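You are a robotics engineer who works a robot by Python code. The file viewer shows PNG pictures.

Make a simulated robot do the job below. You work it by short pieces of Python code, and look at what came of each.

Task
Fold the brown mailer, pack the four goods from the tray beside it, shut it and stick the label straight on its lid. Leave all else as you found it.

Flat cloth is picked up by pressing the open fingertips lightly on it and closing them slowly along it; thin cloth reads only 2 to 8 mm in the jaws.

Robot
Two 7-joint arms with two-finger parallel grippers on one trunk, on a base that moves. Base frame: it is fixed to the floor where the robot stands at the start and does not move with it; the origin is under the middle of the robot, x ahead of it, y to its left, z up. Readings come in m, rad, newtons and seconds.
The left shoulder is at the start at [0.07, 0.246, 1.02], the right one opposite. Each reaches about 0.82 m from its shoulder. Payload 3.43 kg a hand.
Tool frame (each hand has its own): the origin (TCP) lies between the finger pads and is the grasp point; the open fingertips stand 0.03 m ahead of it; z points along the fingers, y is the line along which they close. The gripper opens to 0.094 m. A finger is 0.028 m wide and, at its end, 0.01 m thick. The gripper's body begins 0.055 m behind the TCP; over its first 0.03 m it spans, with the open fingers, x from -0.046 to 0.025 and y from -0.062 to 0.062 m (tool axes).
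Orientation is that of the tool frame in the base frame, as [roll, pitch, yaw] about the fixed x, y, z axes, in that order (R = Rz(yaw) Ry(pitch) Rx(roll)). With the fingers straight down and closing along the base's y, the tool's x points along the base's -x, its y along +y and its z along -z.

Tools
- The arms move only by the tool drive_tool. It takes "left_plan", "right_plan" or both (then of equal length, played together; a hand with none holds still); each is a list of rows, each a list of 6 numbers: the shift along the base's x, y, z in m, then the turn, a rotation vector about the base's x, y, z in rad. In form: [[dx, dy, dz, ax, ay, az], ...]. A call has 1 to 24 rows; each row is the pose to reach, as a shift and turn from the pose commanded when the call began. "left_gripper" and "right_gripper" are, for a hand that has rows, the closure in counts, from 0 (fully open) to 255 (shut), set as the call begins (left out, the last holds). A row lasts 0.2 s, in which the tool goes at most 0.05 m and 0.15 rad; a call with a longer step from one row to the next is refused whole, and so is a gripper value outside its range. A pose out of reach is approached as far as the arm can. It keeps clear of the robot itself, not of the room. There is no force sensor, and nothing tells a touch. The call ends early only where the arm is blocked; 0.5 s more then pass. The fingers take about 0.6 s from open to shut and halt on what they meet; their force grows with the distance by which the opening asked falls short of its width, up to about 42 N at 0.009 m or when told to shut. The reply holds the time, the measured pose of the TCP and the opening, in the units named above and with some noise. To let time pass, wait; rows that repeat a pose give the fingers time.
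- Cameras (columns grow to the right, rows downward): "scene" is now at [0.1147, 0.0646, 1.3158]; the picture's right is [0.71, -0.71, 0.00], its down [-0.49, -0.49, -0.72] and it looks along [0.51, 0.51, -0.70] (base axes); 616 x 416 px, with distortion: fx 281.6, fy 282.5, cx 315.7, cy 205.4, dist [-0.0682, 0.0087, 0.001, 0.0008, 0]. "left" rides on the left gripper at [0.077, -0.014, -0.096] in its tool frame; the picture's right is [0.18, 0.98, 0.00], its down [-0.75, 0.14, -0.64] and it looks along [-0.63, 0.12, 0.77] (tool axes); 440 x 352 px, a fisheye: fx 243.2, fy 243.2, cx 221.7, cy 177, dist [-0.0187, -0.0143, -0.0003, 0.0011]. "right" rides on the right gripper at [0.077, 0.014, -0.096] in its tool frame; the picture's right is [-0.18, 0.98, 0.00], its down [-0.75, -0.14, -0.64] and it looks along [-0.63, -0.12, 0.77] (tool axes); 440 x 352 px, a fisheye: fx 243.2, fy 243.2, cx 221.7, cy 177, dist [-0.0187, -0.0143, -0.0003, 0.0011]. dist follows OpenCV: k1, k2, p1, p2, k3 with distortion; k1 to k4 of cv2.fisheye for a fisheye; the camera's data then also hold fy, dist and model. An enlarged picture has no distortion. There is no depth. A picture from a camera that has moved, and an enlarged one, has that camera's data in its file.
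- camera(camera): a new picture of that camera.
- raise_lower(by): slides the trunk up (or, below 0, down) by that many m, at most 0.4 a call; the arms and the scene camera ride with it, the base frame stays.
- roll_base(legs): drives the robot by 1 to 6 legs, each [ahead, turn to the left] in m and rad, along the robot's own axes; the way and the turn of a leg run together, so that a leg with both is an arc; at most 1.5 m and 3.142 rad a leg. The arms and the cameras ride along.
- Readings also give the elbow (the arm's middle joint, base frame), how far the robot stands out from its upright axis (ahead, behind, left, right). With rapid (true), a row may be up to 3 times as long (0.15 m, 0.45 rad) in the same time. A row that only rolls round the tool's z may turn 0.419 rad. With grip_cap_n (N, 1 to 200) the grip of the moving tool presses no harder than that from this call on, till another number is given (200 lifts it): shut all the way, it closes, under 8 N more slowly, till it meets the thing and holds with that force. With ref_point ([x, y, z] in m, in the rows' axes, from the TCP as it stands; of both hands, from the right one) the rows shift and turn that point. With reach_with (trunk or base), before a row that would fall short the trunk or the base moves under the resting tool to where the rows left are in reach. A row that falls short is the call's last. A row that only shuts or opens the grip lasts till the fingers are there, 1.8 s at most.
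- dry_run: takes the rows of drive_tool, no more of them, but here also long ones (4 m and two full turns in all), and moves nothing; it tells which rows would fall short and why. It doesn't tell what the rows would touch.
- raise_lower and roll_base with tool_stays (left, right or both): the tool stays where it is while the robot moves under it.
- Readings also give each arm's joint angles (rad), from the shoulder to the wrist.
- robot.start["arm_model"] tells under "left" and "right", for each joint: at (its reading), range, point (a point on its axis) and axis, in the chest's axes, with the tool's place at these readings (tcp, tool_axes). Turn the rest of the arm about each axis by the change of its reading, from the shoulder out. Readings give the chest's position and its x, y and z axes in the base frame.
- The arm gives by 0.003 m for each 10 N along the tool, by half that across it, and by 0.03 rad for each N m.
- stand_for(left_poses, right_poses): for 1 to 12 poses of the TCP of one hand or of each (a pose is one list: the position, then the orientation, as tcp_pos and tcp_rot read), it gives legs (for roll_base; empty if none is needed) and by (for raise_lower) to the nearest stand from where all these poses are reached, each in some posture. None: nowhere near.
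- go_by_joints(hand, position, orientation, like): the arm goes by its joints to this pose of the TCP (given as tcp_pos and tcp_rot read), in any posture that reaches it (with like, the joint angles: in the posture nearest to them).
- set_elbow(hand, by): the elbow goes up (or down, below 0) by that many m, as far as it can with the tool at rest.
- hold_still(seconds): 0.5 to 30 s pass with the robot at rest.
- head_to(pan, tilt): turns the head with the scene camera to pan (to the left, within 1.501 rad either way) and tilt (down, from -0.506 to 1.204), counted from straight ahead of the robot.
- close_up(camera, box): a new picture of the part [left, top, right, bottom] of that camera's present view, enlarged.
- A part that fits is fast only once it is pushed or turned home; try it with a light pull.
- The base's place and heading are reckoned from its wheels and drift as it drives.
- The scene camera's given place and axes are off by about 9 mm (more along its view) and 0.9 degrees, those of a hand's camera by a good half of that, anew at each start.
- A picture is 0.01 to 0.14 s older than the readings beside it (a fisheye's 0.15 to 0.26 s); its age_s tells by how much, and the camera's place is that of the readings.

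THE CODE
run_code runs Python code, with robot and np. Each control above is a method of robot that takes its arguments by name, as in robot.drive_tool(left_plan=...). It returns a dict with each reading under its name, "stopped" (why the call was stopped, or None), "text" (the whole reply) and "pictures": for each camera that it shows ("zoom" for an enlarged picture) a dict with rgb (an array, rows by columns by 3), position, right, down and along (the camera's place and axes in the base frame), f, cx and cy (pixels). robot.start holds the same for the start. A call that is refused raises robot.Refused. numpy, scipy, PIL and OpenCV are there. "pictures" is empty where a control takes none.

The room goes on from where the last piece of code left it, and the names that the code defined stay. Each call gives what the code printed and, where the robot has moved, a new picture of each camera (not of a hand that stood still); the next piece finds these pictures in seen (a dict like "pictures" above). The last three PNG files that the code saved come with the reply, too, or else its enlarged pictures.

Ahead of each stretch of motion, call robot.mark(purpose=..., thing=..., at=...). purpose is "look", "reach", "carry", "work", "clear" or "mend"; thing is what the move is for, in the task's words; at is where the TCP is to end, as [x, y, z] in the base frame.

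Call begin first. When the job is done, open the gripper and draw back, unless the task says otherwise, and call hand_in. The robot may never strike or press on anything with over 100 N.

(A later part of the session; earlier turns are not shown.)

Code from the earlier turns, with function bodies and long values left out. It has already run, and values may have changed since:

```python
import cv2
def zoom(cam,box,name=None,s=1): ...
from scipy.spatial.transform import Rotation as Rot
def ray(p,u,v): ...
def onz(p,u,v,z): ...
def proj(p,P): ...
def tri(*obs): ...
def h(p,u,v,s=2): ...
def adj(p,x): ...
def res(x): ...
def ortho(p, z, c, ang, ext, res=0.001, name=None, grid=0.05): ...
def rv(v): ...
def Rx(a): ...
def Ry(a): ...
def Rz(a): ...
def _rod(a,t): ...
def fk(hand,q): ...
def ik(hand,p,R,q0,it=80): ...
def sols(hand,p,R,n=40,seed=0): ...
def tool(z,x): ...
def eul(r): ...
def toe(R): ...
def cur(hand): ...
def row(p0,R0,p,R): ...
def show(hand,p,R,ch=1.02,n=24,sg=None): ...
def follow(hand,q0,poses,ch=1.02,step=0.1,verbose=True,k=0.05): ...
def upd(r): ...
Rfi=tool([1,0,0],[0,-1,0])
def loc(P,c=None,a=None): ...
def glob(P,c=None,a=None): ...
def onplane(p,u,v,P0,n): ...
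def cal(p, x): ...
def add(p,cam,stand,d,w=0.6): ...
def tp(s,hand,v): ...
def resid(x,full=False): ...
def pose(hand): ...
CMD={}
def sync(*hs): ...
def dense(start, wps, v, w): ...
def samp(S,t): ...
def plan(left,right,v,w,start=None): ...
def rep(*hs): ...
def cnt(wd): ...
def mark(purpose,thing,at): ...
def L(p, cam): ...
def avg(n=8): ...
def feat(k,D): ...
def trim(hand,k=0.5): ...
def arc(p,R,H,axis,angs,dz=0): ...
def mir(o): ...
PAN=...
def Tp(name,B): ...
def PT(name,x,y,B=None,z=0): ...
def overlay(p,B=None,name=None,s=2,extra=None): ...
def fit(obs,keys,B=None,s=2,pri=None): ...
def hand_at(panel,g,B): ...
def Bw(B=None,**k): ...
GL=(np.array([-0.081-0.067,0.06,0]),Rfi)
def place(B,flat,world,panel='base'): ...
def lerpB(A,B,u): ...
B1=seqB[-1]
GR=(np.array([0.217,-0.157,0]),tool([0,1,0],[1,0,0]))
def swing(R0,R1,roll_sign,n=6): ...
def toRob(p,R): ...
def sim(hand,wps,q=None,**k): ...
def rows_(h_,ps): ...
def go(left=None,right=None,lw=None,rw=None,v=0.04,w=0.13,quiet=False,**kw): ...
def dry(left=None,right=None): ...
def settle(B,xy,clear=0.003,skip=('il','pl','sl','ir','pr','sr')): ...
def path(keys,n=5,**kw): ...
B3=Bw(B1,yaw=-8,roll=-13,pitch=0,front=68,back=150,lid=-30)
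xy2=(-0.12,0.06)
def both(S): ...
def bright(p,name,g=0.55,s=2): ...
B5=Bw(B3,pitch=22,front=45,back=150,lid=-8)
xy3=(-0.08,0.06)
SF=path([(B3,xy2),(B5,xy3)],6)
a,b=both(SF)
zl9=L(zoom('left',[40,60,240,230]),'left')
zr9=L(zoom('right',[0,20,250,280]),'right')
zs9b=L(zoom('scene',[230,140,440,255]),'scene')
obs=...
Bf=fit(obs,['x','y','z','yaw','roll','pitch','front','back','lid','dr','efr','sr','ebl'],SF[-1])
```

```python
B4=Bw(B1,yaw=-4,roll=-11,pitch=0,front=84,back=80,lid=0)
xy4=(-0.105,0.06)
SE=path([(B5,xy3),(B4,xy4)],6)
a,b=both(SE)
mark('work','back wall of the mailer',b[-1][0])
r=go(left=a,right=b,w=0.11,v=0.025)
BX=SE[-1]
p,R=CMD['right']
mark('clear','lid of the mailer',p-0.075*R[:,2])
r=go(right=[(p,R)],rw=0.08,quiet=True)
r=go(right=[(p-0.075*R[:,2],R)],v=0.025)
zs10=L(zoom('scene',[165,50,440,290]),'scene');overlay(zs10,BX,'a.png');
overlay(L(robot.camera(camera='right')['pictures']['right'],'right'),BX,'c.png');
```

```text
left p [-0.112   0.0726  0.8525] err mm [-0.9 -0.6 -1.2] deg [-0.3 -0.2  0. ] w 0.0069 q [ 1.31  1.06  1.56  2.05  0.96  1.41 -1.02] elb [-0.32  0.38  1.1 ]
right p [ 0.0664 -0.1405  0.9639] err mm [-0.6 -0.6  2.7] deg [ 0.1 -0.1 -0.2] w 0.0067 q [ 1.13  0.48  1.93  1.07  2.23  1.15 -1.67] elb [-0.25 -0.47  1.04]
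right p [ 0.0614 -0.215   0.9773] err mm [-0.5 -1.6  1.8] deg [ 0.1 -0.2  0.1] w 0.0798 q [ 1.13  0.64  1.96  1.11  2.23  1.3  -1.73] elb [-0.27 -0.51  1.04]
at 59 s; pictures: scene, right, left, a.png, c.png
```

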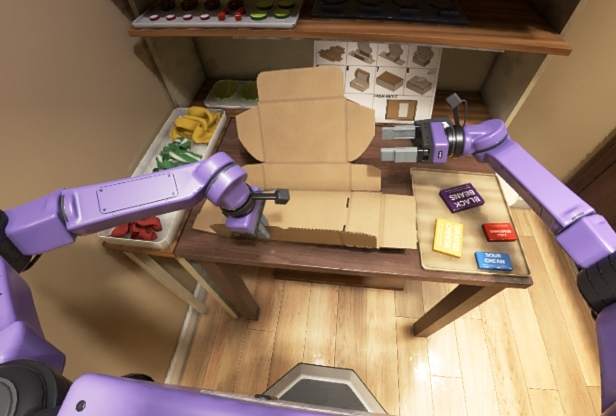

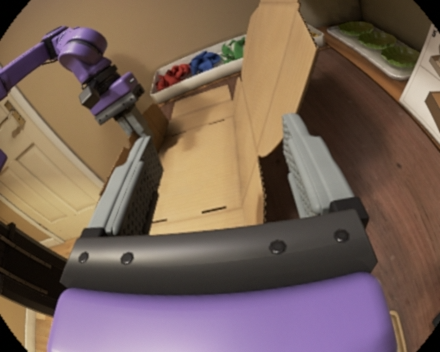

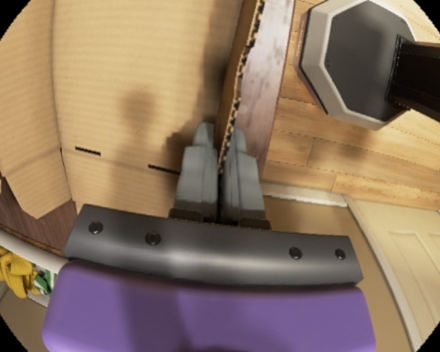

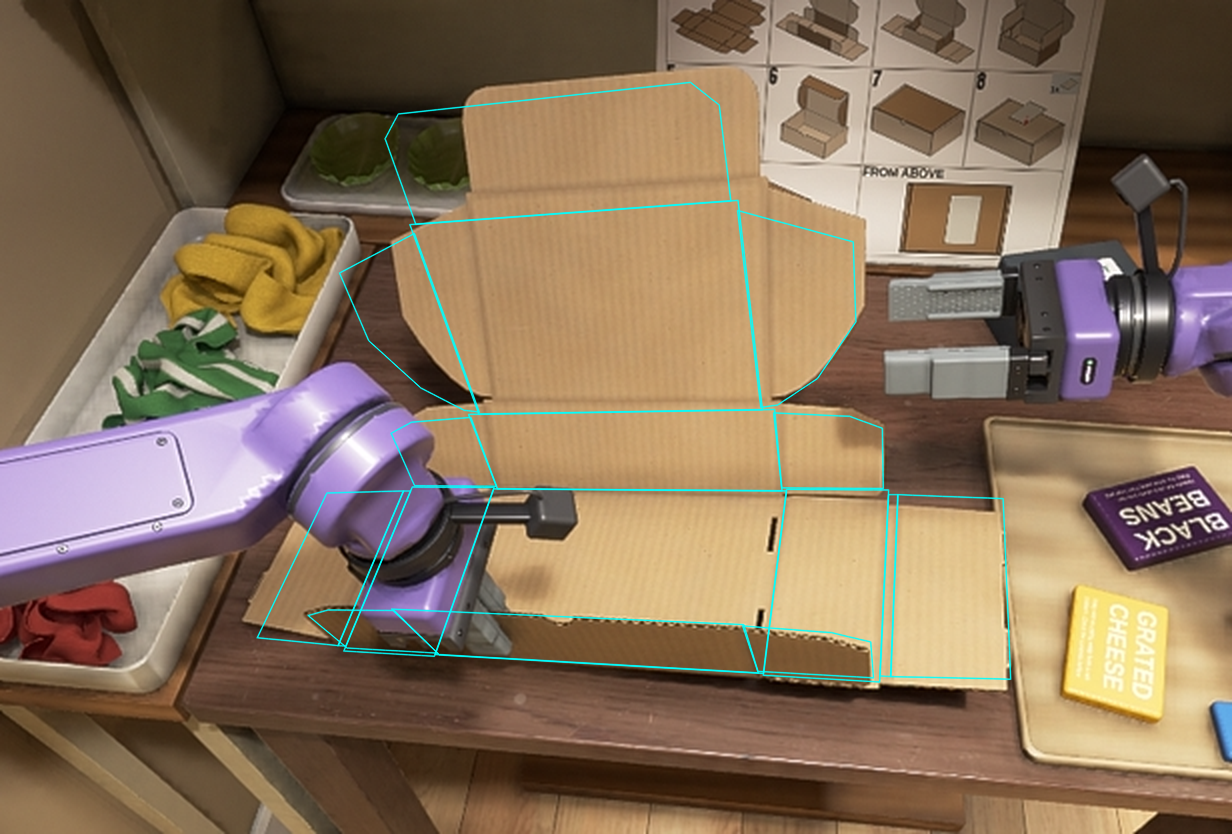

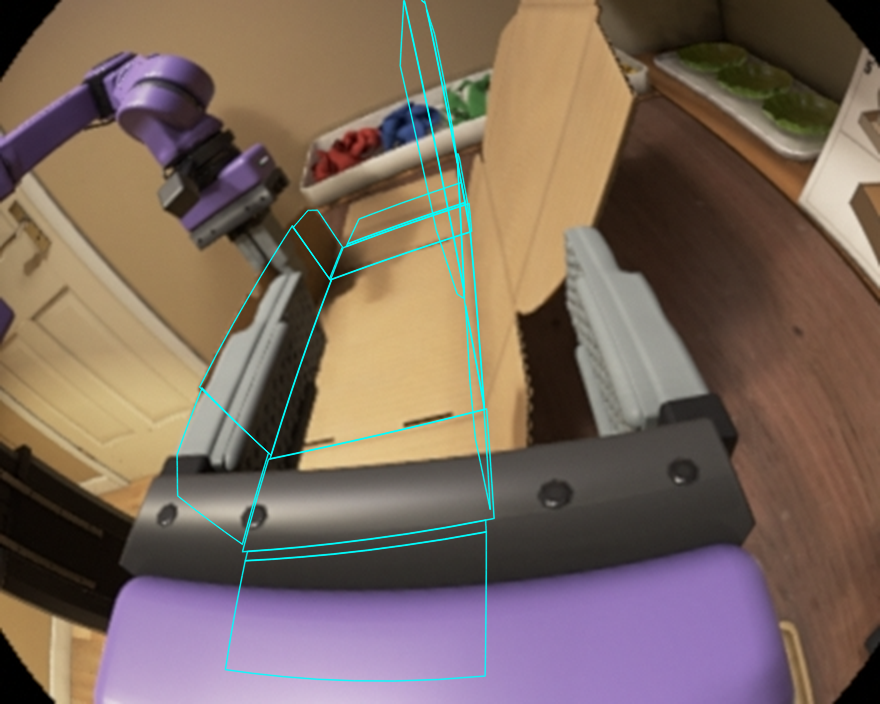

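```python
zr10=L(robot.camera(camera='right')['pictures']['right'],'right')
zl10=L(robot.camera(camera='left')['pictures']['left'],'left')
obs=[(zs10,'base',.043,-.119,773,534),(zs10,'ir',-.075,-.2854,1006,689),(zs10,'sr',-.0825,-.203,879,686),(zs10,'il',-.075,.2854,244,622),(zs10,'ebr',.141,-.199,884,422),(zs10,'efl',-.141,.199,308,611),
(zs10,'dr',.2855,-.1827,864,219),(zs10,'dl',.2855,.1827,391,240),(zs10,'lid',.3175,-.1135,767,177),(zs10,'lid',.3175,.1135,466,194),(zs10,'lid',.159,-.1125,772,405),(zs10,'lid',.159,.1125,490,398),
(zr10,'base',.043,-.119,428,420),(zr10,'dr',.2855,-.1827,633,97),(zr10,'lid',.159,-.1125,519,312),(zl10,'base',.043,.119,176,302)]
BX=fit(obs,['x','y','z','yaw','roll','pitch','back','lid','dr','sr','sl'],BX)
overlay(zs10,BX,'a.png');
for pan,hand in(('front','left'),):
    R,t=Tp(pan,BX);p,Q=pose(hand);g=GL
    print(hand,R.T@(p-t),np.degrees(Rot.from_matrix(R.T@Q@g[1].T).as_rotvec()))
```

```text
{'x': -0.028, 'y': -0.0048, 'z': 0.7973, 'yaw': -4.1, 'roll': -9.8, 'pitch': 1.1, 'back': 60.9, 'lid': -1.2, 'dr': 6.2, 'sr': -2.0, 'sl': 5.8} res [0.6 0.8 0.8 0.  0.5 0.4 0.8 0.9 0.4 0.6 2.8 2.6 1.1 1.6 4.6 1.1]
left [-0.1463  0.0605 -0.0026] [-0.0258 -1.4288 -0.7875]
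at 59 s; pictures: a.png
```

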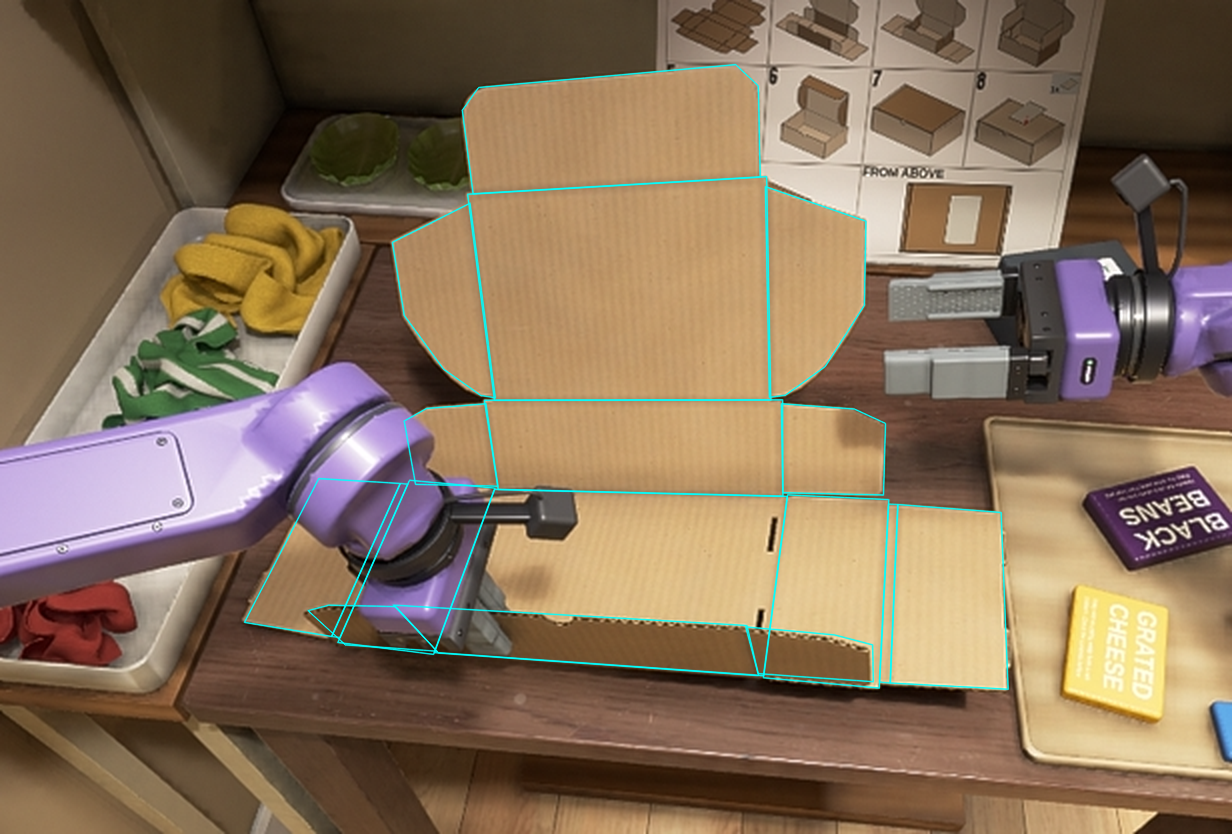

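```python
from matplotlib.path import Path as MP
```

```text
Traceback (most recent call last):
  File "code46", line 2, in <module>
    from matplotlib.path import Path as MP
ModuleNotFoundError: No module named 'matplotlib'
at 59 s; pictures: none, as the robot has not moved
```

```python
PS={}
for k,v in PAN.items():
    o=np.array(v[3]);pts_=[np.linspace(a,b,int(np.linalg.norm(b-a)/0.005)+2) for a,b in zip(o,np.roll(o,-1,0))]
    g=np.array([(x,y) for x in np.arange(o[:,0].min(),o[:,0].max(),0.008) for y in np.arange(o[:,1].min(),o[:,1].max(),0.008) if cv2.pointPolygonTest((o*1000).astype(np.float32),(float(x*1000),float(y*1000)),False)>0]).reshape(-1,2)
    P=np.vstack(pts_+[g]);PS[k]=np.c_[P,np.zeros(len(P))]
def sdbox(P,lo,hi):
    c=(np.array(lo)+hi)/2;h_=np.abs(np.array(hi)-lo)/2;q=np.abs(P-c)-h_
    return np.linalg.norm(np.maximum(q,0),axis=1)+np.minimum(q.max(1),0)
def hand_sd(P,p,R,w,hand):
    Q=(P-p)@R;A=Q.copy();A[:,1]=np.abs(A[:,1]);sg=1 if hand=='right' else -1
    fin=np.minimum(sdbox(A,[-.014,w/2,.005],[.014,w/2+.0105,.03]),sdbox(A,[-.014,w/2-.0025,-.055],[.014,w/2+.016,.005]))
    body=np.minimum(sdbox(Q,[-.046,-.058,-.115],[.026,.058,-.055]),sdbox(Q,[-.042,-.042,-.17],[.042,.042,-.115]))
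    body=np.minimum(body,np.linalg.norm(Q-[0,0,-.205],axis=1)-.065)
    cam=np.linalg.norm(Q-[.088,sg*.016,-.11],axis=1)-.026
    return fin,np.minimum(body,cam)
def clear(p,R,w,B,hand='right',skip=(),extra=None):
    out={}
    for k in PAN:
        Rr_,t=Tp(k,B);f,b=hand_sd(PS[k]@Rr_.T+t,p,R,w,hand)
        if b.min()<0.015: out['B:'+k]=round(b.min()*1000)
        if f.min()<0.008 and k not in skip: out['f:'+k]=round(f.min()*1000)
    return out
def tipat(T,R): return np.array(T)-0.03*R[:,2]
def ear_sweep(B,ear,angs,R,rad=0.057,hgt=0.047,off=0.013,wall=None):
    sg=1 if ear[2]=='l' else -1;fx=(1 if ear[1]=='b' else -1)*(0.081+hgt);out=[]
    for i,a in enumerate(angs):
        Bb=Bw(B,**{ear:max(a,0)})
        if wall is not None: Bb['back']=wall[i]
        Ba=Bw(Bb,**{ear:a})
        out.append((tipat(PT(ear,fx,sg*(0.1215+rad),Ba,z=-off),R),R,Bb))
    return out
Rb=Tp('base',BX)[0]
RE=Rb@tool([0.12,0.72,-0.68],[0,0.3,1])
angs=[-12,0,20,40,60,80,100,118,135];wall=[61,61,63,64,64,62,59,55,52]
sw=ear_sweep(BX,'ebr',angs,RE,wall=wall)
for (p,R,B),a in zip(sw,angs): print(a,p,clear(p,R,0,B))
angsf=[-12,0,20,40,60,80,100,118,135]
RE2=Rb@tool([0.0,0.66,-0.75],[0,0.3,1])
swf=ear_sweep(Bw(BX,ebr=63),'efr',angsf,RE2)
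for (p,R,B),a in zip(swf,angsf): print(a,p,clear(p,R,0,B))
print(CMD['right'])
```

```text
-12 [ 0.0809 -0.1985  0.8771] {'f:ebr': -6}
0 [ 0.0707 -0.2007  0.8835] {'f:ebr': -4}
20 [ 0.0517 -0.1985  0.8943] {'f:ebr': -3}
40 [ 0.0342 -0.1898  0.9022] {'f:ebr': -1}
60 [ 0.0208 -0.1754  0.9074] {'f:ebr': 0}
80 [ 0.0147 -0.1571  0.9104] {'f:ebr': 1}
100 [ 0.0158 -0.137   0.9105] {'f:ebr': 5}
118 [ 0.0237 -0.1196  0.9078] {'f:ebr': 5}
135 [ 0.0339 -0.1053  0.9017] {'f:ebr': 6}
-12 [-0.1498 -0.1764  0.898 ] {'f:efr': 7}
0 [-0.1385 -0.1809  0.8997] {'f:efr': 0}
20 [-0.1184 -0.1831  0.9015] {'f:efr': 0}
40 [-0.0987 -0.1783  0.9022] {'f:efr': 1}
60 [-0.0817 -0.1672  0.9014] {'f:efr': 1}
80 [-0.0696 -0.151   0.8995] {'f:efr': 3}
100 [-0.0637 -0.1318  0.8965] {'f:efr': 3}
118 [-0.0643 -0.1139  0.8933] {'f:efr': 1}
135 [-0.0701 -0.0979  0.89  ] {'f:efr': 2}
(array([ 0.062 , -0.2134,  0.9755]), array([[ 0.1863,  0.9801,  0.0685],
       [ 0.1753, -0.1017,  0.9792],
       [ 0.9667, -0.1705, -0.1908]]))
at 59 s; pictures: none, as the robot has not moved
```

```python
from scipy.optimize import brentq
def ear_sweep(B,ear,angs,R,hand='right',rad=0.056,hgt=0.041,wall=None,gap=0):
    sg=1 if ear[2]=='l' else -1;fx=(1 if ear[1]=='b' else -1)*(0.081+hgt);out=[]
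    for i,a in enumerate(angs):
        Ba=Bw(B,**{ear:a})
        if wall is not None: Ba['back' if ear[1]=='b' else 'front']=wall[i]
        Rr_,t=Tp(ear,Ba);P=PS[ear]@Rr_.T+t
        f=lambda off: hand_sd(P,tipat(PT(ear,fx,sg*(0.1215+rad),Ba,z=-off),R),R,0,hand)[0].min()-0.001-gap
        off=0.05
        while f(off)>0 and off>0: off-=0.0005
        out.append((tipat(PT(ear,fx,sg*(0.1215+rad),Ba,z=-off),R),R,Bw(Ba,**{ear:max(a,0)})))
    return out
angs=[-8,10,30,50,70,90,105,120,133];wall=[61,62,64,64,63,61,58,55,52]
sw=ear_sweep(BX,'ebr',angs,RE,wall=wall)
for (p,R,B),a in zip(sw,angs): print(a,p,clear(p,R,0,B))
p0,R0=CMD['right']
Rm=swing(R0,RE,0,2)[0]
app=[(np.array([0.085,-0.255,0.945]),Rm),(sw[0][0]+[0.01,-0.035,0.012],RE)]
for p,R in app: print(clear(p,R,0.02,BX))
wr=app+[(p,R,0.022) for p,R,B in sw]
if dry(right=wr):
    mark('work','back right ear of the mailer',sw[-1][0])
    r=go(right=wr,rw=0.0);rep('left')
    zs11=L(zoom('scene',[250,130,420,270]),'scene');overlay(zs11,sw[-1][2],'a.png');
    overlay(L(robot.camera(camera='right')['pictures']['right'],'right'),sw[-1][2],'c.png');
```

```text
-8 [ 0.0963 -0.1994  0.861 ] {'B:dr': 14}
10 [ 0.0728 -0.2055  0.8763] {'f:ebr': 1}
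30 [ 0.0455 -0.1994  0.8907] {'f:ebr': 1}
50 [ 0.0252 -0.1838  0.8994] {'f:ebr': 1}
70 [ 0.0144 -0.1647  0.9035] {'f:ebr': 1}
90 [ 0.0119 -0.1445  0.9045] {'f:ebr': 1}
105 [ 0.016  -0.1294  0.9035] {'f:ebr': 1}
120 [ 0.0241 -0.1143  0.8993] {'f:ebr': 1}
133 [ 0.0334 -0.1042  0.8941] {'f:ebr': 1}
{}
{}
every row is in reach
right p [ 0.0329 -0.1035  0.8941] err mm [-0.5  0.7 -0. ] deg [-0.2  0.1 -0.1] w 0.0 q [ 1.43  0.44  1.51  1.32  1.56  0.99 -0.92] elb [-0.23 -0.45  1.1 ]
left p [-0.1118  0.0728  0.8523] err mm [-0.7 -0.3 -1.4] deg [ 0.5 -0.   0.3] w 0.007 q [ 1.31  1.06  1.55  2.05  0.95  1.43 -1.01] elb [-0.32  0.38  1.1 ]
at 63 s; pictures: scene, right, a.png, c.png
```

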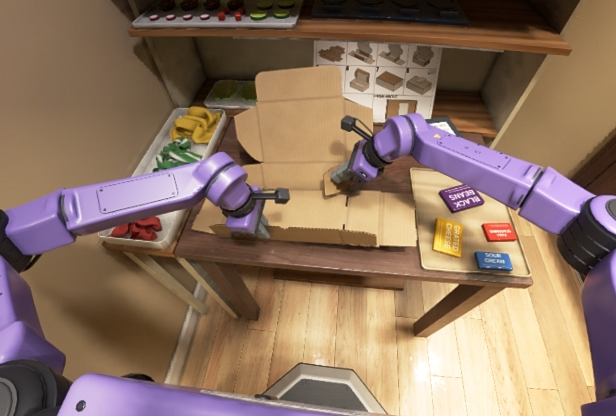

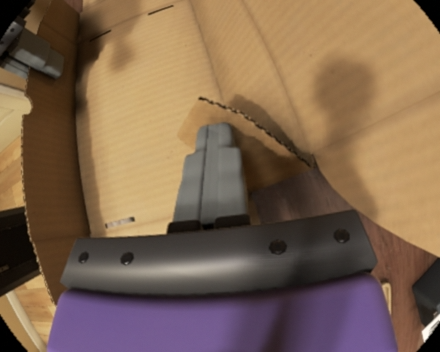

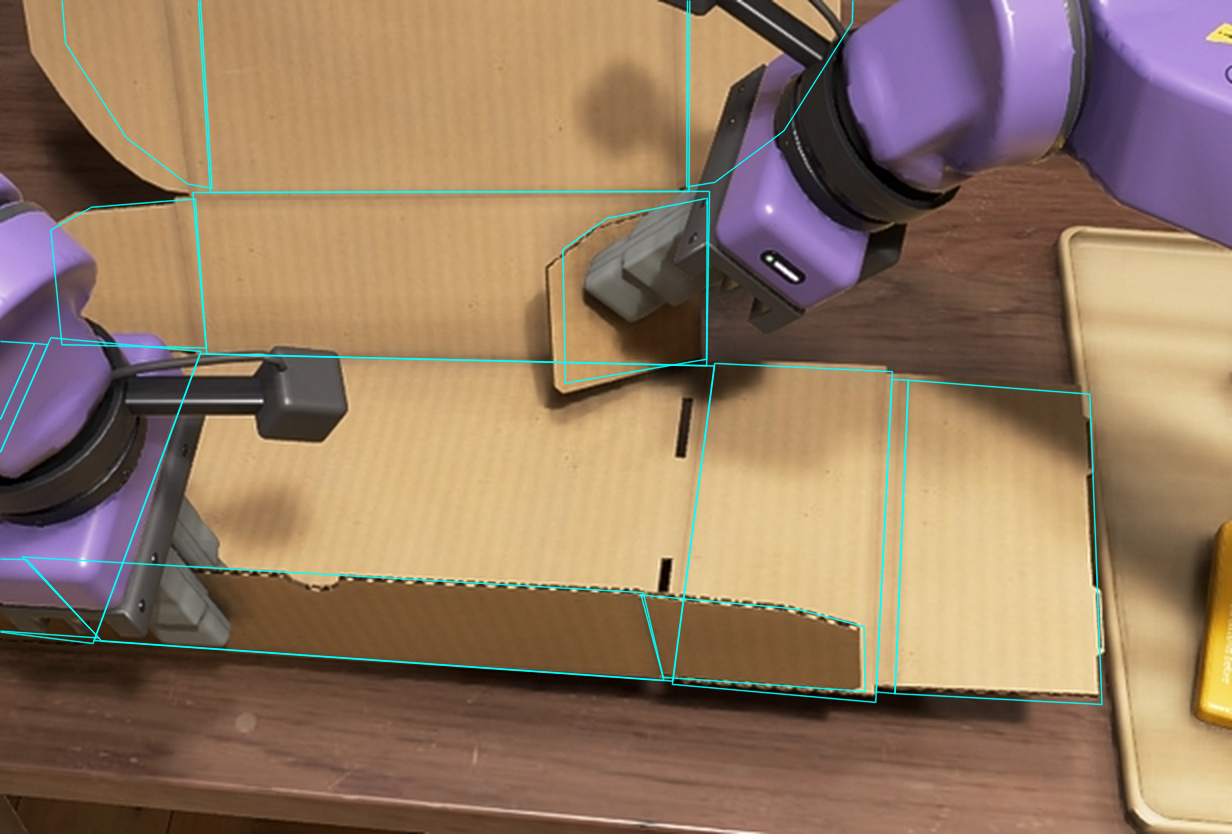

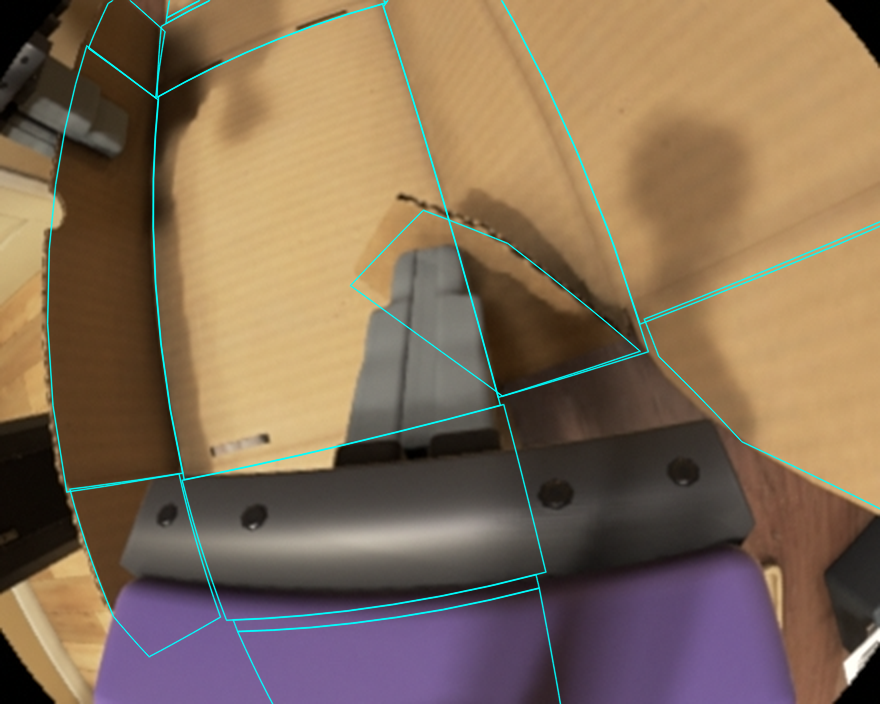

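```python
BX['ebr']=63
angsf=[-8,10,30,50,70,90,105,120,135]
swf=ear_sweep(BX,'efr',angsf,RE2)
app=[(np.array([0.005,-0.135,0.905]),RE),(np.array([-0.035,-0.2,0.912]),RE2),(np.array([-0.09,-0.245,0.905]),RE2),(np.array([-0.145,-0.232,0.895]),RE2)]
PP,n=plan(None,app+[swf[0][:2]],0.01,0.1)
print([clear(p,R,0,BX) for p,R in PP['right'][4:] if clear(p,R,0,BX)])
for (p,R,B),a in zip(swf,angsf): print(a,p,clear(p,R,0,B))
wr=app+[(p,R,0.022) for p,R,B in swf]
if dry(right=wr):
    mark('work','front right ear of the mailer',swf[-1][0])
    r=go(right=wr,v=0.035);rep('left')
    zs11=L(zoom('scene',[250,130,420,270]),'scene');overlay(zs11,swf[-1][2],'a.png');
    overlay(L(robot.camera(camera='right')['pictures']['right'],'right'),swf[-1][2],'c.png');
```

```text
[{'f:ebr': -6}, {'f:ebr': -4}, {'f:ebr': -5}, {'f:ebr': -1}, {'f:ebr': 6}, {'f:efr': 7}]
-8 [-0.1543 -0.1765  0.8916] {}
10 [-0.1327 -0.1834  0.8944] {'f:efr': 1}
30 [-0.1102 -0.1826  0.896 ] {'f:efr': 1}
50 [-0.09   -0.1738  0.8959] {'f:efr': 1}
70 [-0.0754 -0.1603  0.8946] {'f:efr': 1}
90 [-0.0662 -0.1407  0.8918] {'f:efr': 1}
105 [-0.0639 -0.1276  0.8896] {'f:efr': 1}
120 [-0.0646 -0.1147  0.8873] {'f:efr': 1}
135 [-0.0711 -0.0989  0.884 ] {'f:efr': 1}
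every row is in reach
right p [-0.0695 -0.0994  0.8848] err mm [ 1.5 -0.5  0.8] deg [-0.1 -0.1  0.1] w 0.0 q [ 1.47  0.56  1.43  1.69  1.44  1.04 -0.75] elb [-0.24 -0.48  1.11]
left p [-0.1121  0.073   0.8524] err mm [-1.  -0.2 -1.3] deg [ 0.4 -0.2  0.1] w 0.007 q [ 1.31  1.06  1.55  2.05  0.95  1.42 -1.01] elb [-0.32  0.38  1.1 ]
at 67 s; pictures: scene, right, a.png, c.png
```

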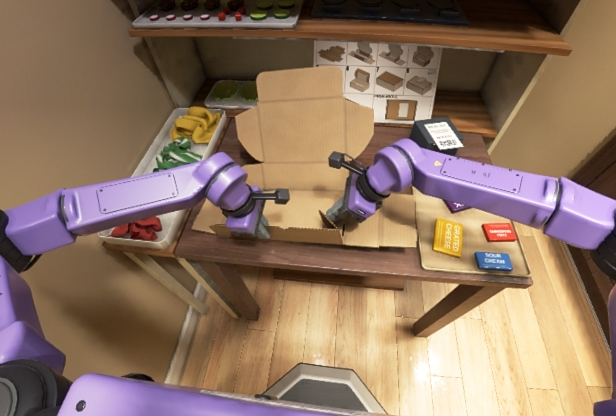

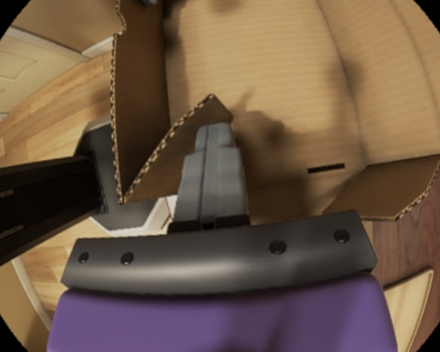

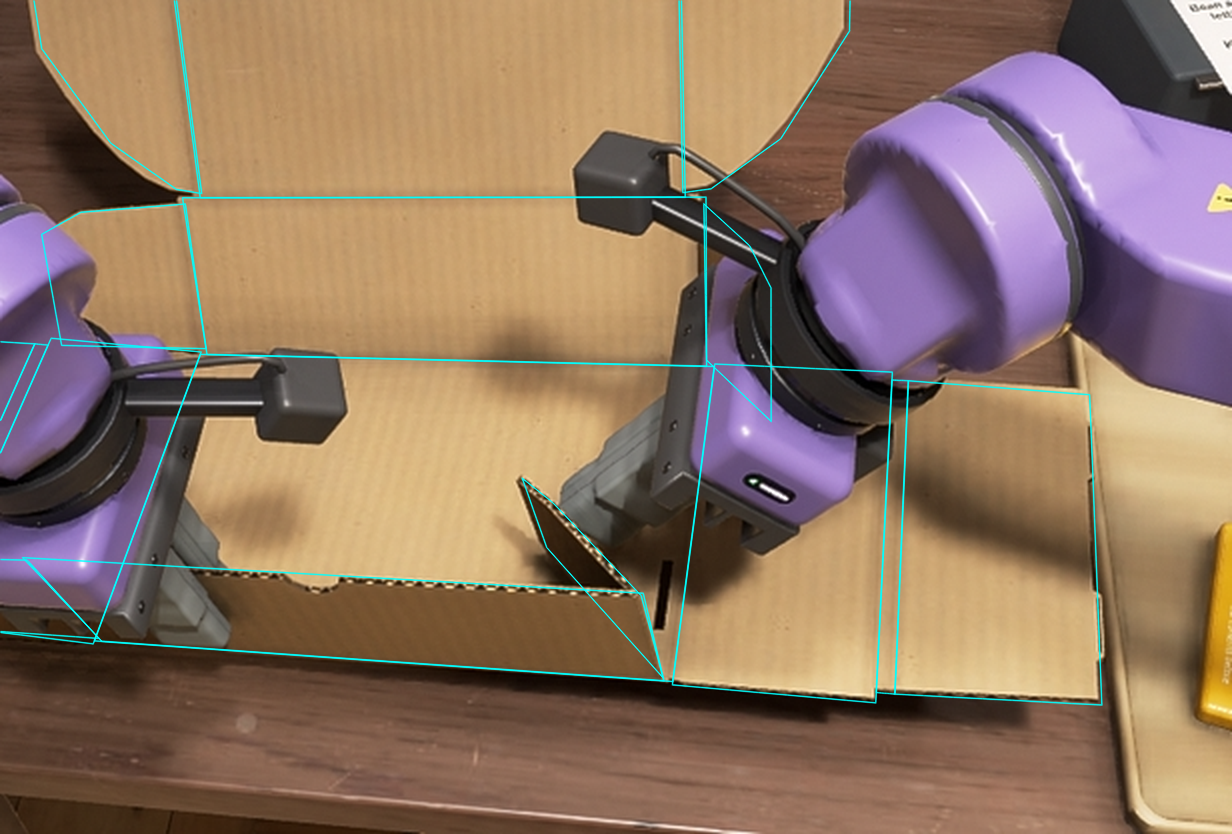

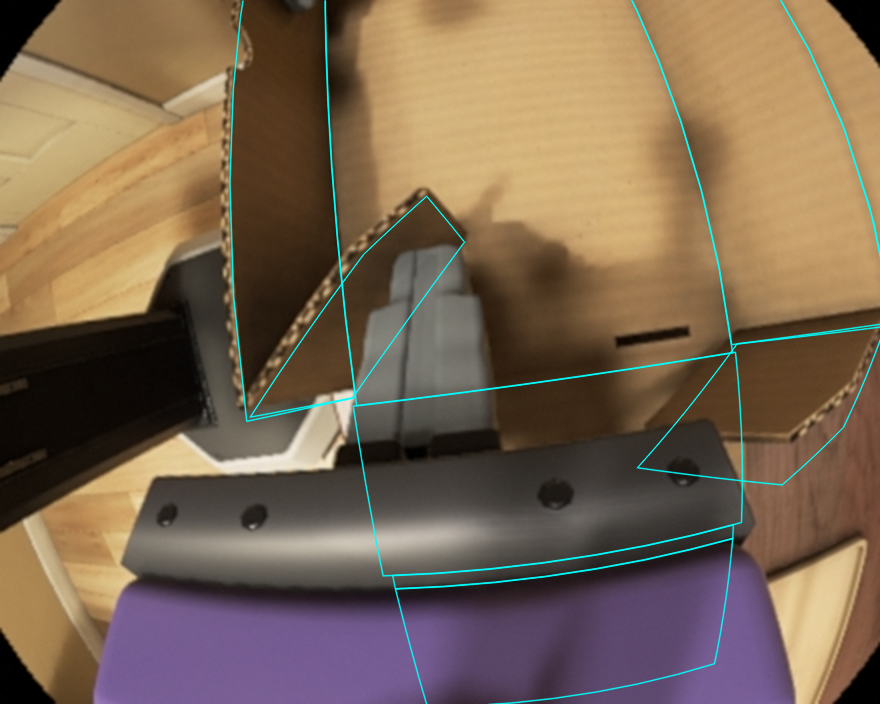

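```python
BX['efr']=68;BX['ebr']=68
GL=(np.array([-0.1463,0.0605,-0.0005]),rv(np.radians([0,-0.5,-0.8]))@Rfi)
Bs=settle(Bw(BX,roll=-17,yaw=0,pitch=0,front=86,sr=-2,sl=15),(-0.112,0.06),0.002)
print(hand_at('front',GL,Bs)[0],PT('ir',0,-0.2854,Bs),PT('sr',0,-0.203,Bs))
def RS(slope,roll,sg=-1):
    # hand on side sg (-1 right), pointing inward and down; roll 0: camera up, 90: camera toward the robot
    s_=np.radians(slope);z=np.array([0,-sg*np.cos(s_),-np.sin(s_)]);up=np.array([0,-sg*np.sin(s_),np.cos(s_)])
    r_=np.radians(roll);return tool(z,np.cos(r_)*up+np.sin(r_)*np.array([-1,0,0]))
R0s=RS(18,0)
Tin=PT('ir',-0.005,-0.214,Bs,z=-0.022);pin_=tipat(Tin,R0s);pout=pin_-0.09*R0s[:,2]
print(pin_,pout,clear(pin_,R0s,0,Bs),clear(pout,R0s,0,Bs))
p0,R0=CMD['right'];Rs=swing(R0,R0s,0,4)
wr=[(np.array([-0.05,-0.15,0.915]),R0),(np.array([-0.04,-0.22,0.95]),Rs[0]),(np.array([-0.035,-0.3,0.955]),Rs[2]),(pout+[0,-0.005,0.02],R0s),(pout,R0s)]
wl=[(CMD['left'][0],CMD['left'][1]),hand_at('front',GL,Bs)]
PP,n=plan(wl,wr,0.04,0.13);print([clear(p,R,0,lerpB(BX,Bs,(i+1)/n)) for i,(p,R) in enumerate(PP['right'])])
sim('right',wr+[(pin_,R0s)]);
if dry(left=wl,right=wr+[(pin_,R0s)]):
    mark('reach','right side of the mailer',pout)
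    r=go(left=wl,right=wr)
    BX=Bs
    zs12=L(zoom('scene',[200,120,450,280]),'scene');overlay(zs12,BX,'a.png');
    zr12=L(robot.camera(camera='right')['pictures']['right'],'right');overlay(zr12,BX,'c.png');
```

```text
[-0.1171  0.0795  0.8639] [-0.031  -0.2719  0.8974] [-0.031  -0.1923  0.8761]
[-0.036  -0.2371  0.867 ] [-0.036  -0.3227  0.8948] {'B:ir': 13, 'f:ir': 4} {}
[{'f:efr': -4}, {'f:efr': 0}, {}, {}, {}, {}, {}, {}, {}]
   [ 1.52  0.68  1.45  1.7   1.53  1.12 -0.9 ] [ 0.31 -0.41 -0.02] err 0.000 jump 0.04
   [ 1.47  0.9   1.55  1.71  1.75  1.16 -1.23] [ 0.27 -0.46 -0.02] err 0.000 jump 0.09
   [ 1.26  1.08  1.71  1.57  2.16  1.26 -1.8 ] [ 0.23 -0.49 -0.05] err 0.000 jump 0.12
   [ 1.09  1.05  1.76  1.41  2.32  1.37 -2.13] [ 0.22 -0.48 -0.07] err 0.000 jump 0.11
   [ 1.04  1.02  1.77  1.38  2.32  1.36 -2.15] [ 0.22 -0.48 -0.08] err 0.000 jump 0.02
   [ 0.97  0.87  1.81  1.42  2.29  1.15 -2.02] [ 0.25 -0.45 -0.11] err 0.000 jump 0.05
every row is in reach
left p [-0.1171  0.0791  0.8625] err mm [-0.1 -0.4 -1.4] deg [ 0.8 -0.4 -0.1] w 0.007 q [ 1.28  1.14  1.6   2.08  1.08  1.34 -1.01] elb [-0.35  0.39  1.1 ]
right p [-0.0357 -0.3219  0.8968] err mm [0.3 0.8 2. ] deg [ 0.1 -0.1  0.3] w 0.0 q [ 1.07  1.02  1.74  1.38  2.33  1.36 -2.16] elb [-0.34 -0.59  1.06]
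at 70 s; pictures: scene, right, left, a.png, c.png
```

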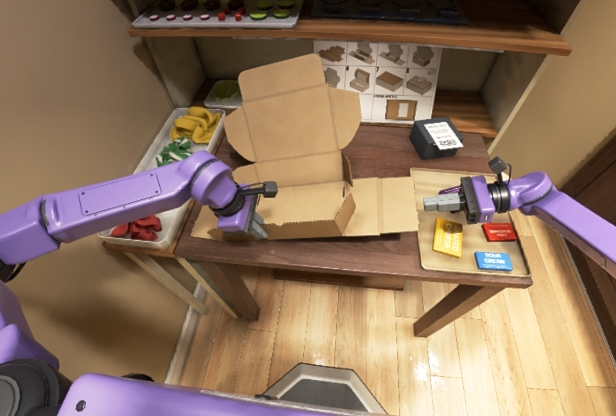

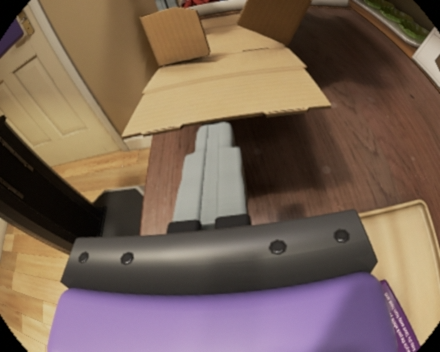

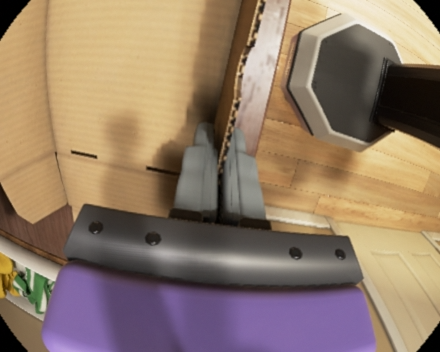

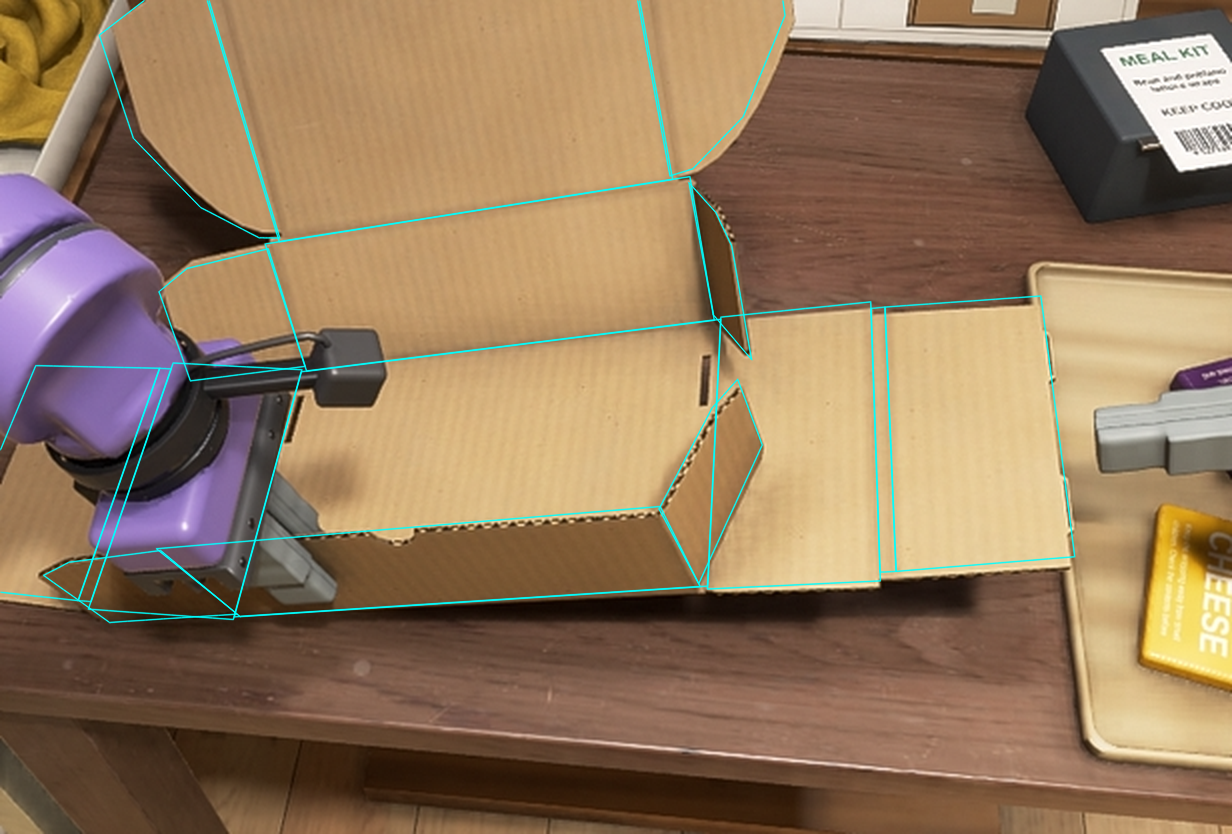

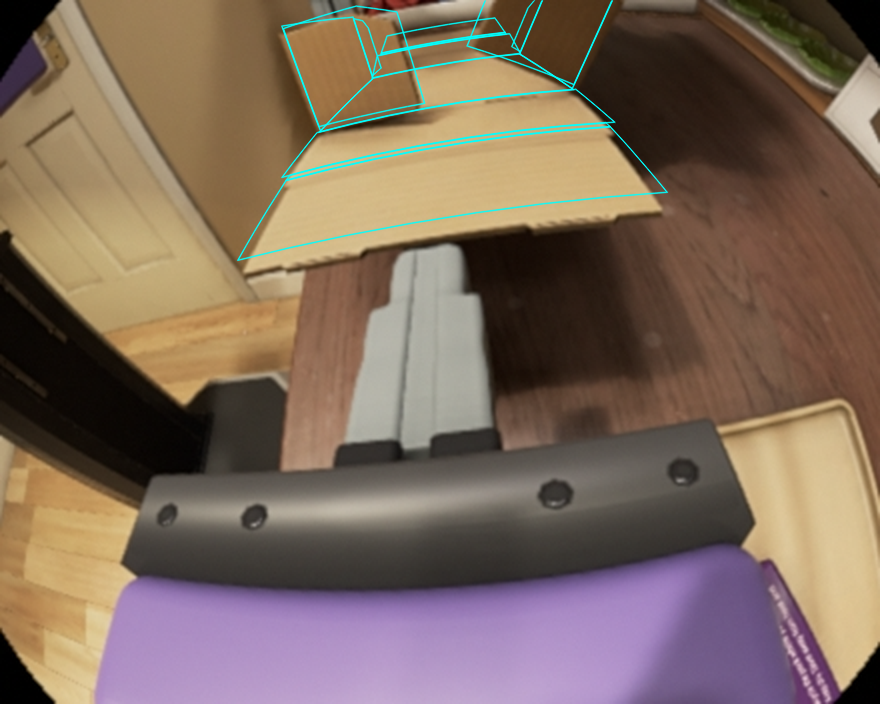

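```python
def ramp(u,a,b): return float(np.clip((u-a)/(b-a),0,1))
def contact(B,panels,pt_fn,R,w,hand,gap=0.001):
    P=np.vstack([PS[k]@Tp(k,B)[0].T+Tp(k,B)[1] for k in panels]);off=0.05
    while hand_sd(P,pt_fn(off),R,w,hand)[0].min()>gap and off>-0.01: off-=0.0005
    return pt_fn(off)
def side_sweep(B0,sd,hand,xy,W=0.03,n=12,roll0=None):
    sg=-1 if sd=='r' else 1;out=[]
    for u in np.linspace(0,1,n+1):
        al=-5+92*u;th=10*u
        B=Bw(B0,roll=B0['roll']*(1-ramp(u,0,0.7)),front=B0['front']+(72-B0['front'])*ramp(u,0,0.25)+15*ramp(u,0.75,1),**{'s'+sd:al,'p'+sd:th,'i'+sd:th})
        B=settle(B,xy,0.002*(1-ramp(u,0.5,0.7))-0.0003)
        R=RS(18+42*ramp(u,0.1,0.9),90*ramp(u,0.35,1),sg)
        lead=np.array([0,-sg*(W/2+0.005),0.03])
        fx=0.014-0.019*ramp(u,0.35,1)
        fn=lambda off: PT('s'+sd,fx,sg*0.213,B,z=-off)-R@lead
        out.append((contact(B,['s'+sd,'p'+sd,'i'+sd],fn,R,W,hand),R,B))
    return out
xyA=(-0.112,0.06)
SS=side_sweep(BX,'r','right',xyA)
for p,R,B in SS: print(round(B['sr']),round(B['front']),round(B['roll']),p,clear(p,R,0.03,B))
pin_=SS[0][0]+[0,0,-0.007];pout=pin_-0.085*SS[0][1][:,2];print(pin_,pout,CMD['right'][0])
wr=[(pout,R0s),(pin_,R0s)]+[(p,R) for p,R,B in SS[1:]];wl=[CMD['left']]*2+[hand_at('front',GL,B) for p,R,B in SS[1:]]
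sim('right',wr);dry(left=wl,right=wr)
```

```text
-5 86 -17 [-0.037  -0.2362  0.8612] {'B:ir': 11, 'f:ir': 1}
3 81 -15 [-0.037  -0.2355  0.8667] {'f:pr': 3, 'B:ir': 13, 'f:ir': 1}
10 77 -13 [-0.037  -0.2348  0.8659] {'f:pr': 4, 'B:ir': 13, 'f:ir': 1}
18 72 -11 [-0.037  -0.2324  0.8657] {'f:pr': 4, 'B:ir': 14, 'f:ir': 1}
26 72 -9 [-0.037  -0.2288  0.8649] {'f:pr': 4, 'f:ir': 1}
33 72 -7 [-0.0387 -0.2254  0.8613] {'f:pr': 4, 'f:ir': 1}
41 72 -5 [-0.0401 -0.2224  0.856 ] {'f:pr': 5, 'f:ir': 1}
49 72 -3 [-0.0407 -0.2165  0.8514] {'f:pr': 5, 'f:ir': 1}
56 72 -1 [-0.0407 -0.2095  0.848 ] {'f:pr': 4, 'f:ir': 1}
64 72 0 [-0.0401 -0.2022  0.8506] {'f:pr': 5, 'f:ir': 1}
72 77 0 [-0.039  -0.1879  0.8587] {'f:pr': 4, 'f:ir': 1}
79 82 0 [-0.0376 -0.1752  0.8637] {'f:pr': 4, 'f:ir': 1}
87 87 0 [-0.036  -0.1614  0.8653] {'f:pr': 3, 'f:ir': 1}
[-0.037  -0.2362  0.8542] [-0.037  -0.317   0.8804] [-0.036  -0.3227  0.8948]
   [ 1.03  1.    1.75  1.37  2.33  1.34 -2.18] [ 0.23 -0.47 -0.09] err 0.000 jump 0.04
   [ 0.95  0.85  1.8   1.4   2.29  1.15 -2.05] [ 0.25 -0.45 -0.12] err 0.000 jump 0.04
   [ 0.96  0.87  1.82  1.43  2.28  1.15 -2.02] [ 0.24 -0.45 -0.11] err 0.000 jump 0.04
   [ 0.99  0.88  1.8   1.45  2.22  1.12 -1.95] [ 0.25 -0.45 -0.11] err 0.000 jump 0.07
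   [ 1.03  0.88  1.77  1.49  2.15  1.09 -1.85] [ 0.25 -0.45 -0.1 ] err 0.000 jump 0.09
   [ 1.08  0.88  1.73  1.52  2.07  1.06 -1.75] [ 0.25 -0.45 -0.09] err 0.000 jump 0.10
   [ 1.11  0.88  1.71  1.54  1.98  1.05 -1.82] [ 0.26 -0.45 -0.09] err 0.000 jump 0.05
   [ 1.14  0.87  1.68  1.56  1.88  1.05 -1.92] [ 0.26 -0.45 -0.08] err 0.000 jump 0.04
   [ 1.18  0.85  1.64  1.58  1.79  1.04 -2.03] [ 0.27 -0.44 -0.08] err 0.000 jump 0.04
   [ 1.22  0.82  1.6   1.59  1.7   1.05 -2.13] [ 0.28 -0.44 -0.07] err 0.000 jump 0.04
   [ 1.28  0.78  1.56  1.6   1.62  1.07 -2.24] [ 0.29 -0.43 -0.07] err 0.000 jump 0.04
   [ 1.35  0.73  1.51  1.61  1.54  1.11 -2.34] [ 0.3  -0.42 -0.05] err 0.000 jump 0.03
   [ 1.4   0.68  1.47  1.6   1.5   1.14 -2.47] [ 0.31 -0.4  -0.04] err 0.000 jump 0.04
   [ 1.42  0.64  1.46  1.58  1.5   1.13 -2.65] [ 0.32 -0.39 -0.04] err 0.000 jump 0.06
every row is in reach
at 70 s; pictures: scene
```

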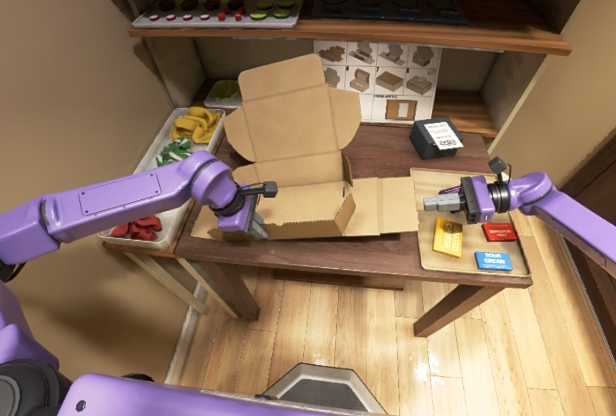

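```python
mark('reach','right side of the mailer',pin_)
r=go(right=[(pout,R0s),(pin_,R0s)],rw=0.03,v=0.03,quiet=True)
mark('work','right side of the mailer',SS[-1][0])
def gosync(left=None,right=None,sub=1,**kw):
    # one row (or sub rows) per waypoint, both hands in step
    a={}
    for h_,x_ in(('left',left),('right',right)):
        if x_:
            S=[(0.,)+tuple(CMD[h_])]+[(i+1.,np.array(w_[0]),w_[1]) for i,w_ in enumerate(x_)]
            a[h_]=[samp(S,(j+1)/sub) for j in range(len(x_)*sub)]
    n=len(next(iter(a.values())));k=int(np.ceil(n/24));sz=int(np.ceil(n/k))
    lw=kw.pop('lw',None);rw=kw.pop('rw',None);quiet=kw.pop('quiet',False)
    for i in range(0,n,sz):
        b={h_+'_plan':rows_(h_,ps[i:i+sz]) for h_,ps in a.items()};b.update(kw)
        if i==0 and lw is not None: b['left_gripper']=cnt(lw)
        if i==0 and rw is not None: b['right_gripper']=cnt(rw)
        r=upd(robot.drive_tool(**b))
        if r.get('stopped'): print(r['text']);sync(*a);raise RuntimeError('stopped')
        for h_,ps in a.items(): CMD[h_]=ps[i:i+sz][-1]
    if not quiet: rep(*a)
gosync(left=[hand_at('front',GL,B) for p,R,B in SS[1:]],right=[(p,R) for p,R,B in SS[1:]],sub=2)
BX=SS[-1][2]
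zs13=L(zoom('scene',[220,130,420,280]),'scene');overlay(zs13,BX,'a.png');
zr13=L(robot.camera(camera='right')['pictures']['right'],'right');overlay(zr13,BX,'c.png');
```

```text
left p [-0.1158  0.0596  0.8277] err mm [ 0.1 -0.9  1.1] deg [-0.2 -0.2 -0.1] w 0.007 q [ 1.32  0.91  1.48  2.    0.78  1.59 -0.9 ] elb [-0.29  0.35  1.09]
right p [-0.0347 -0.1646  0.8672] err mm [ 1.3 -3.2  1.9] deg [ 0.1 -0.2  0. ] w 0.0297 q [ 1.47  0.63  1.4   1.57  1.56  1.09 -2.66] elb [-0.25 -0.5   1.11]
at 76 s; pictures: scene, right, left, a.png, c.png
```

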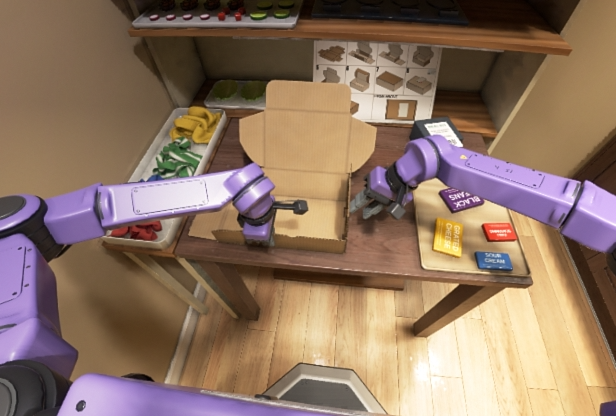

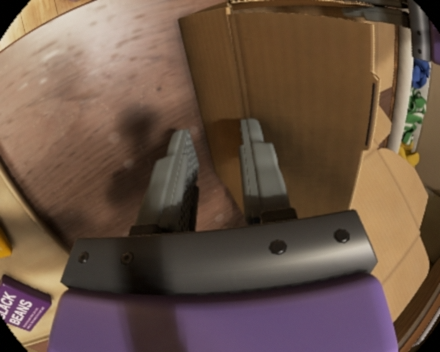

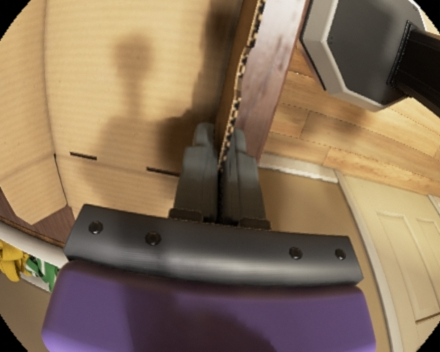

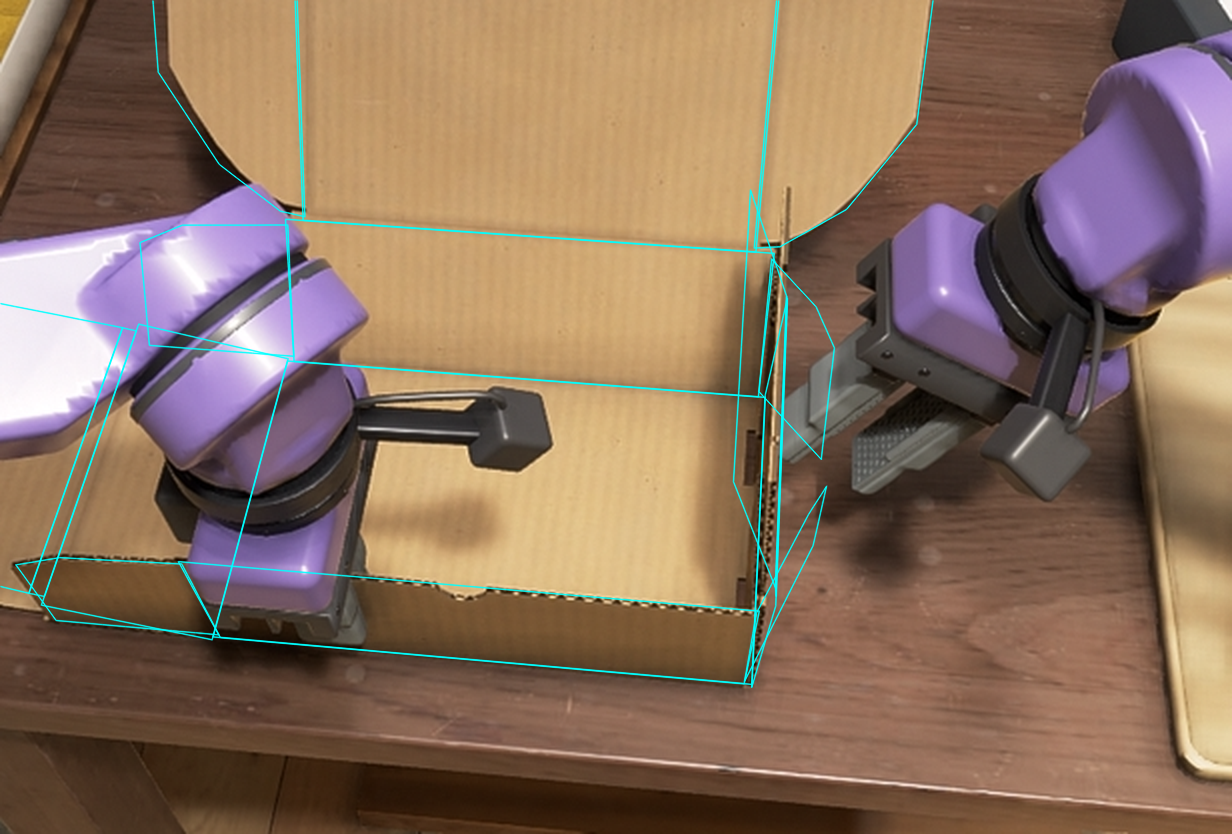

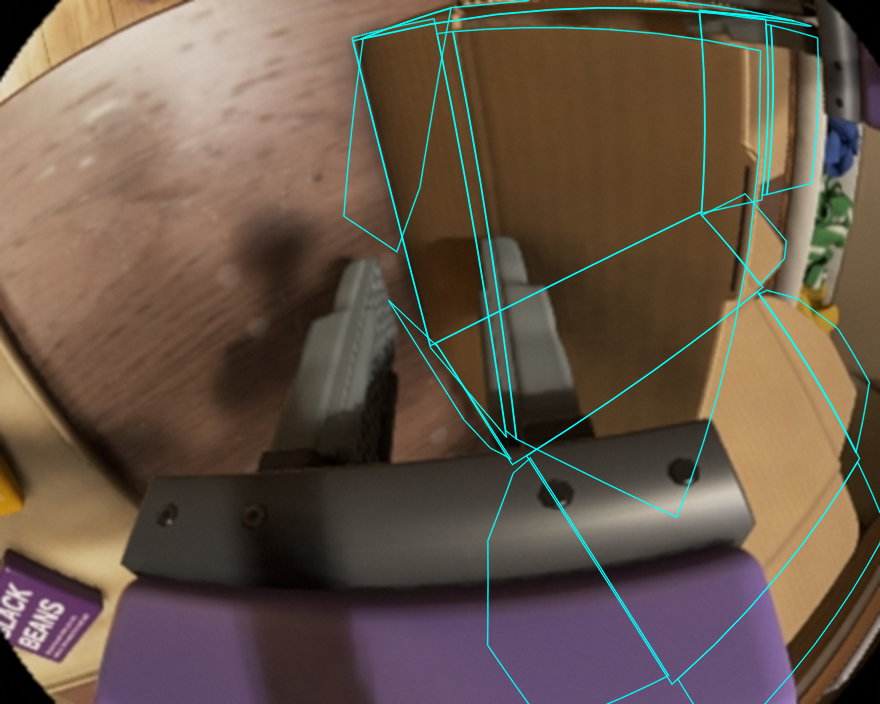

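```python
z1=L(zoom('scene',[310,155,385,260],'a.png',2),'scene')
z2=L(zoom('right',[160,0,400,230],'b.png',2),'right')
```

```text
at 76 s; pictures: a.png, b.png
```

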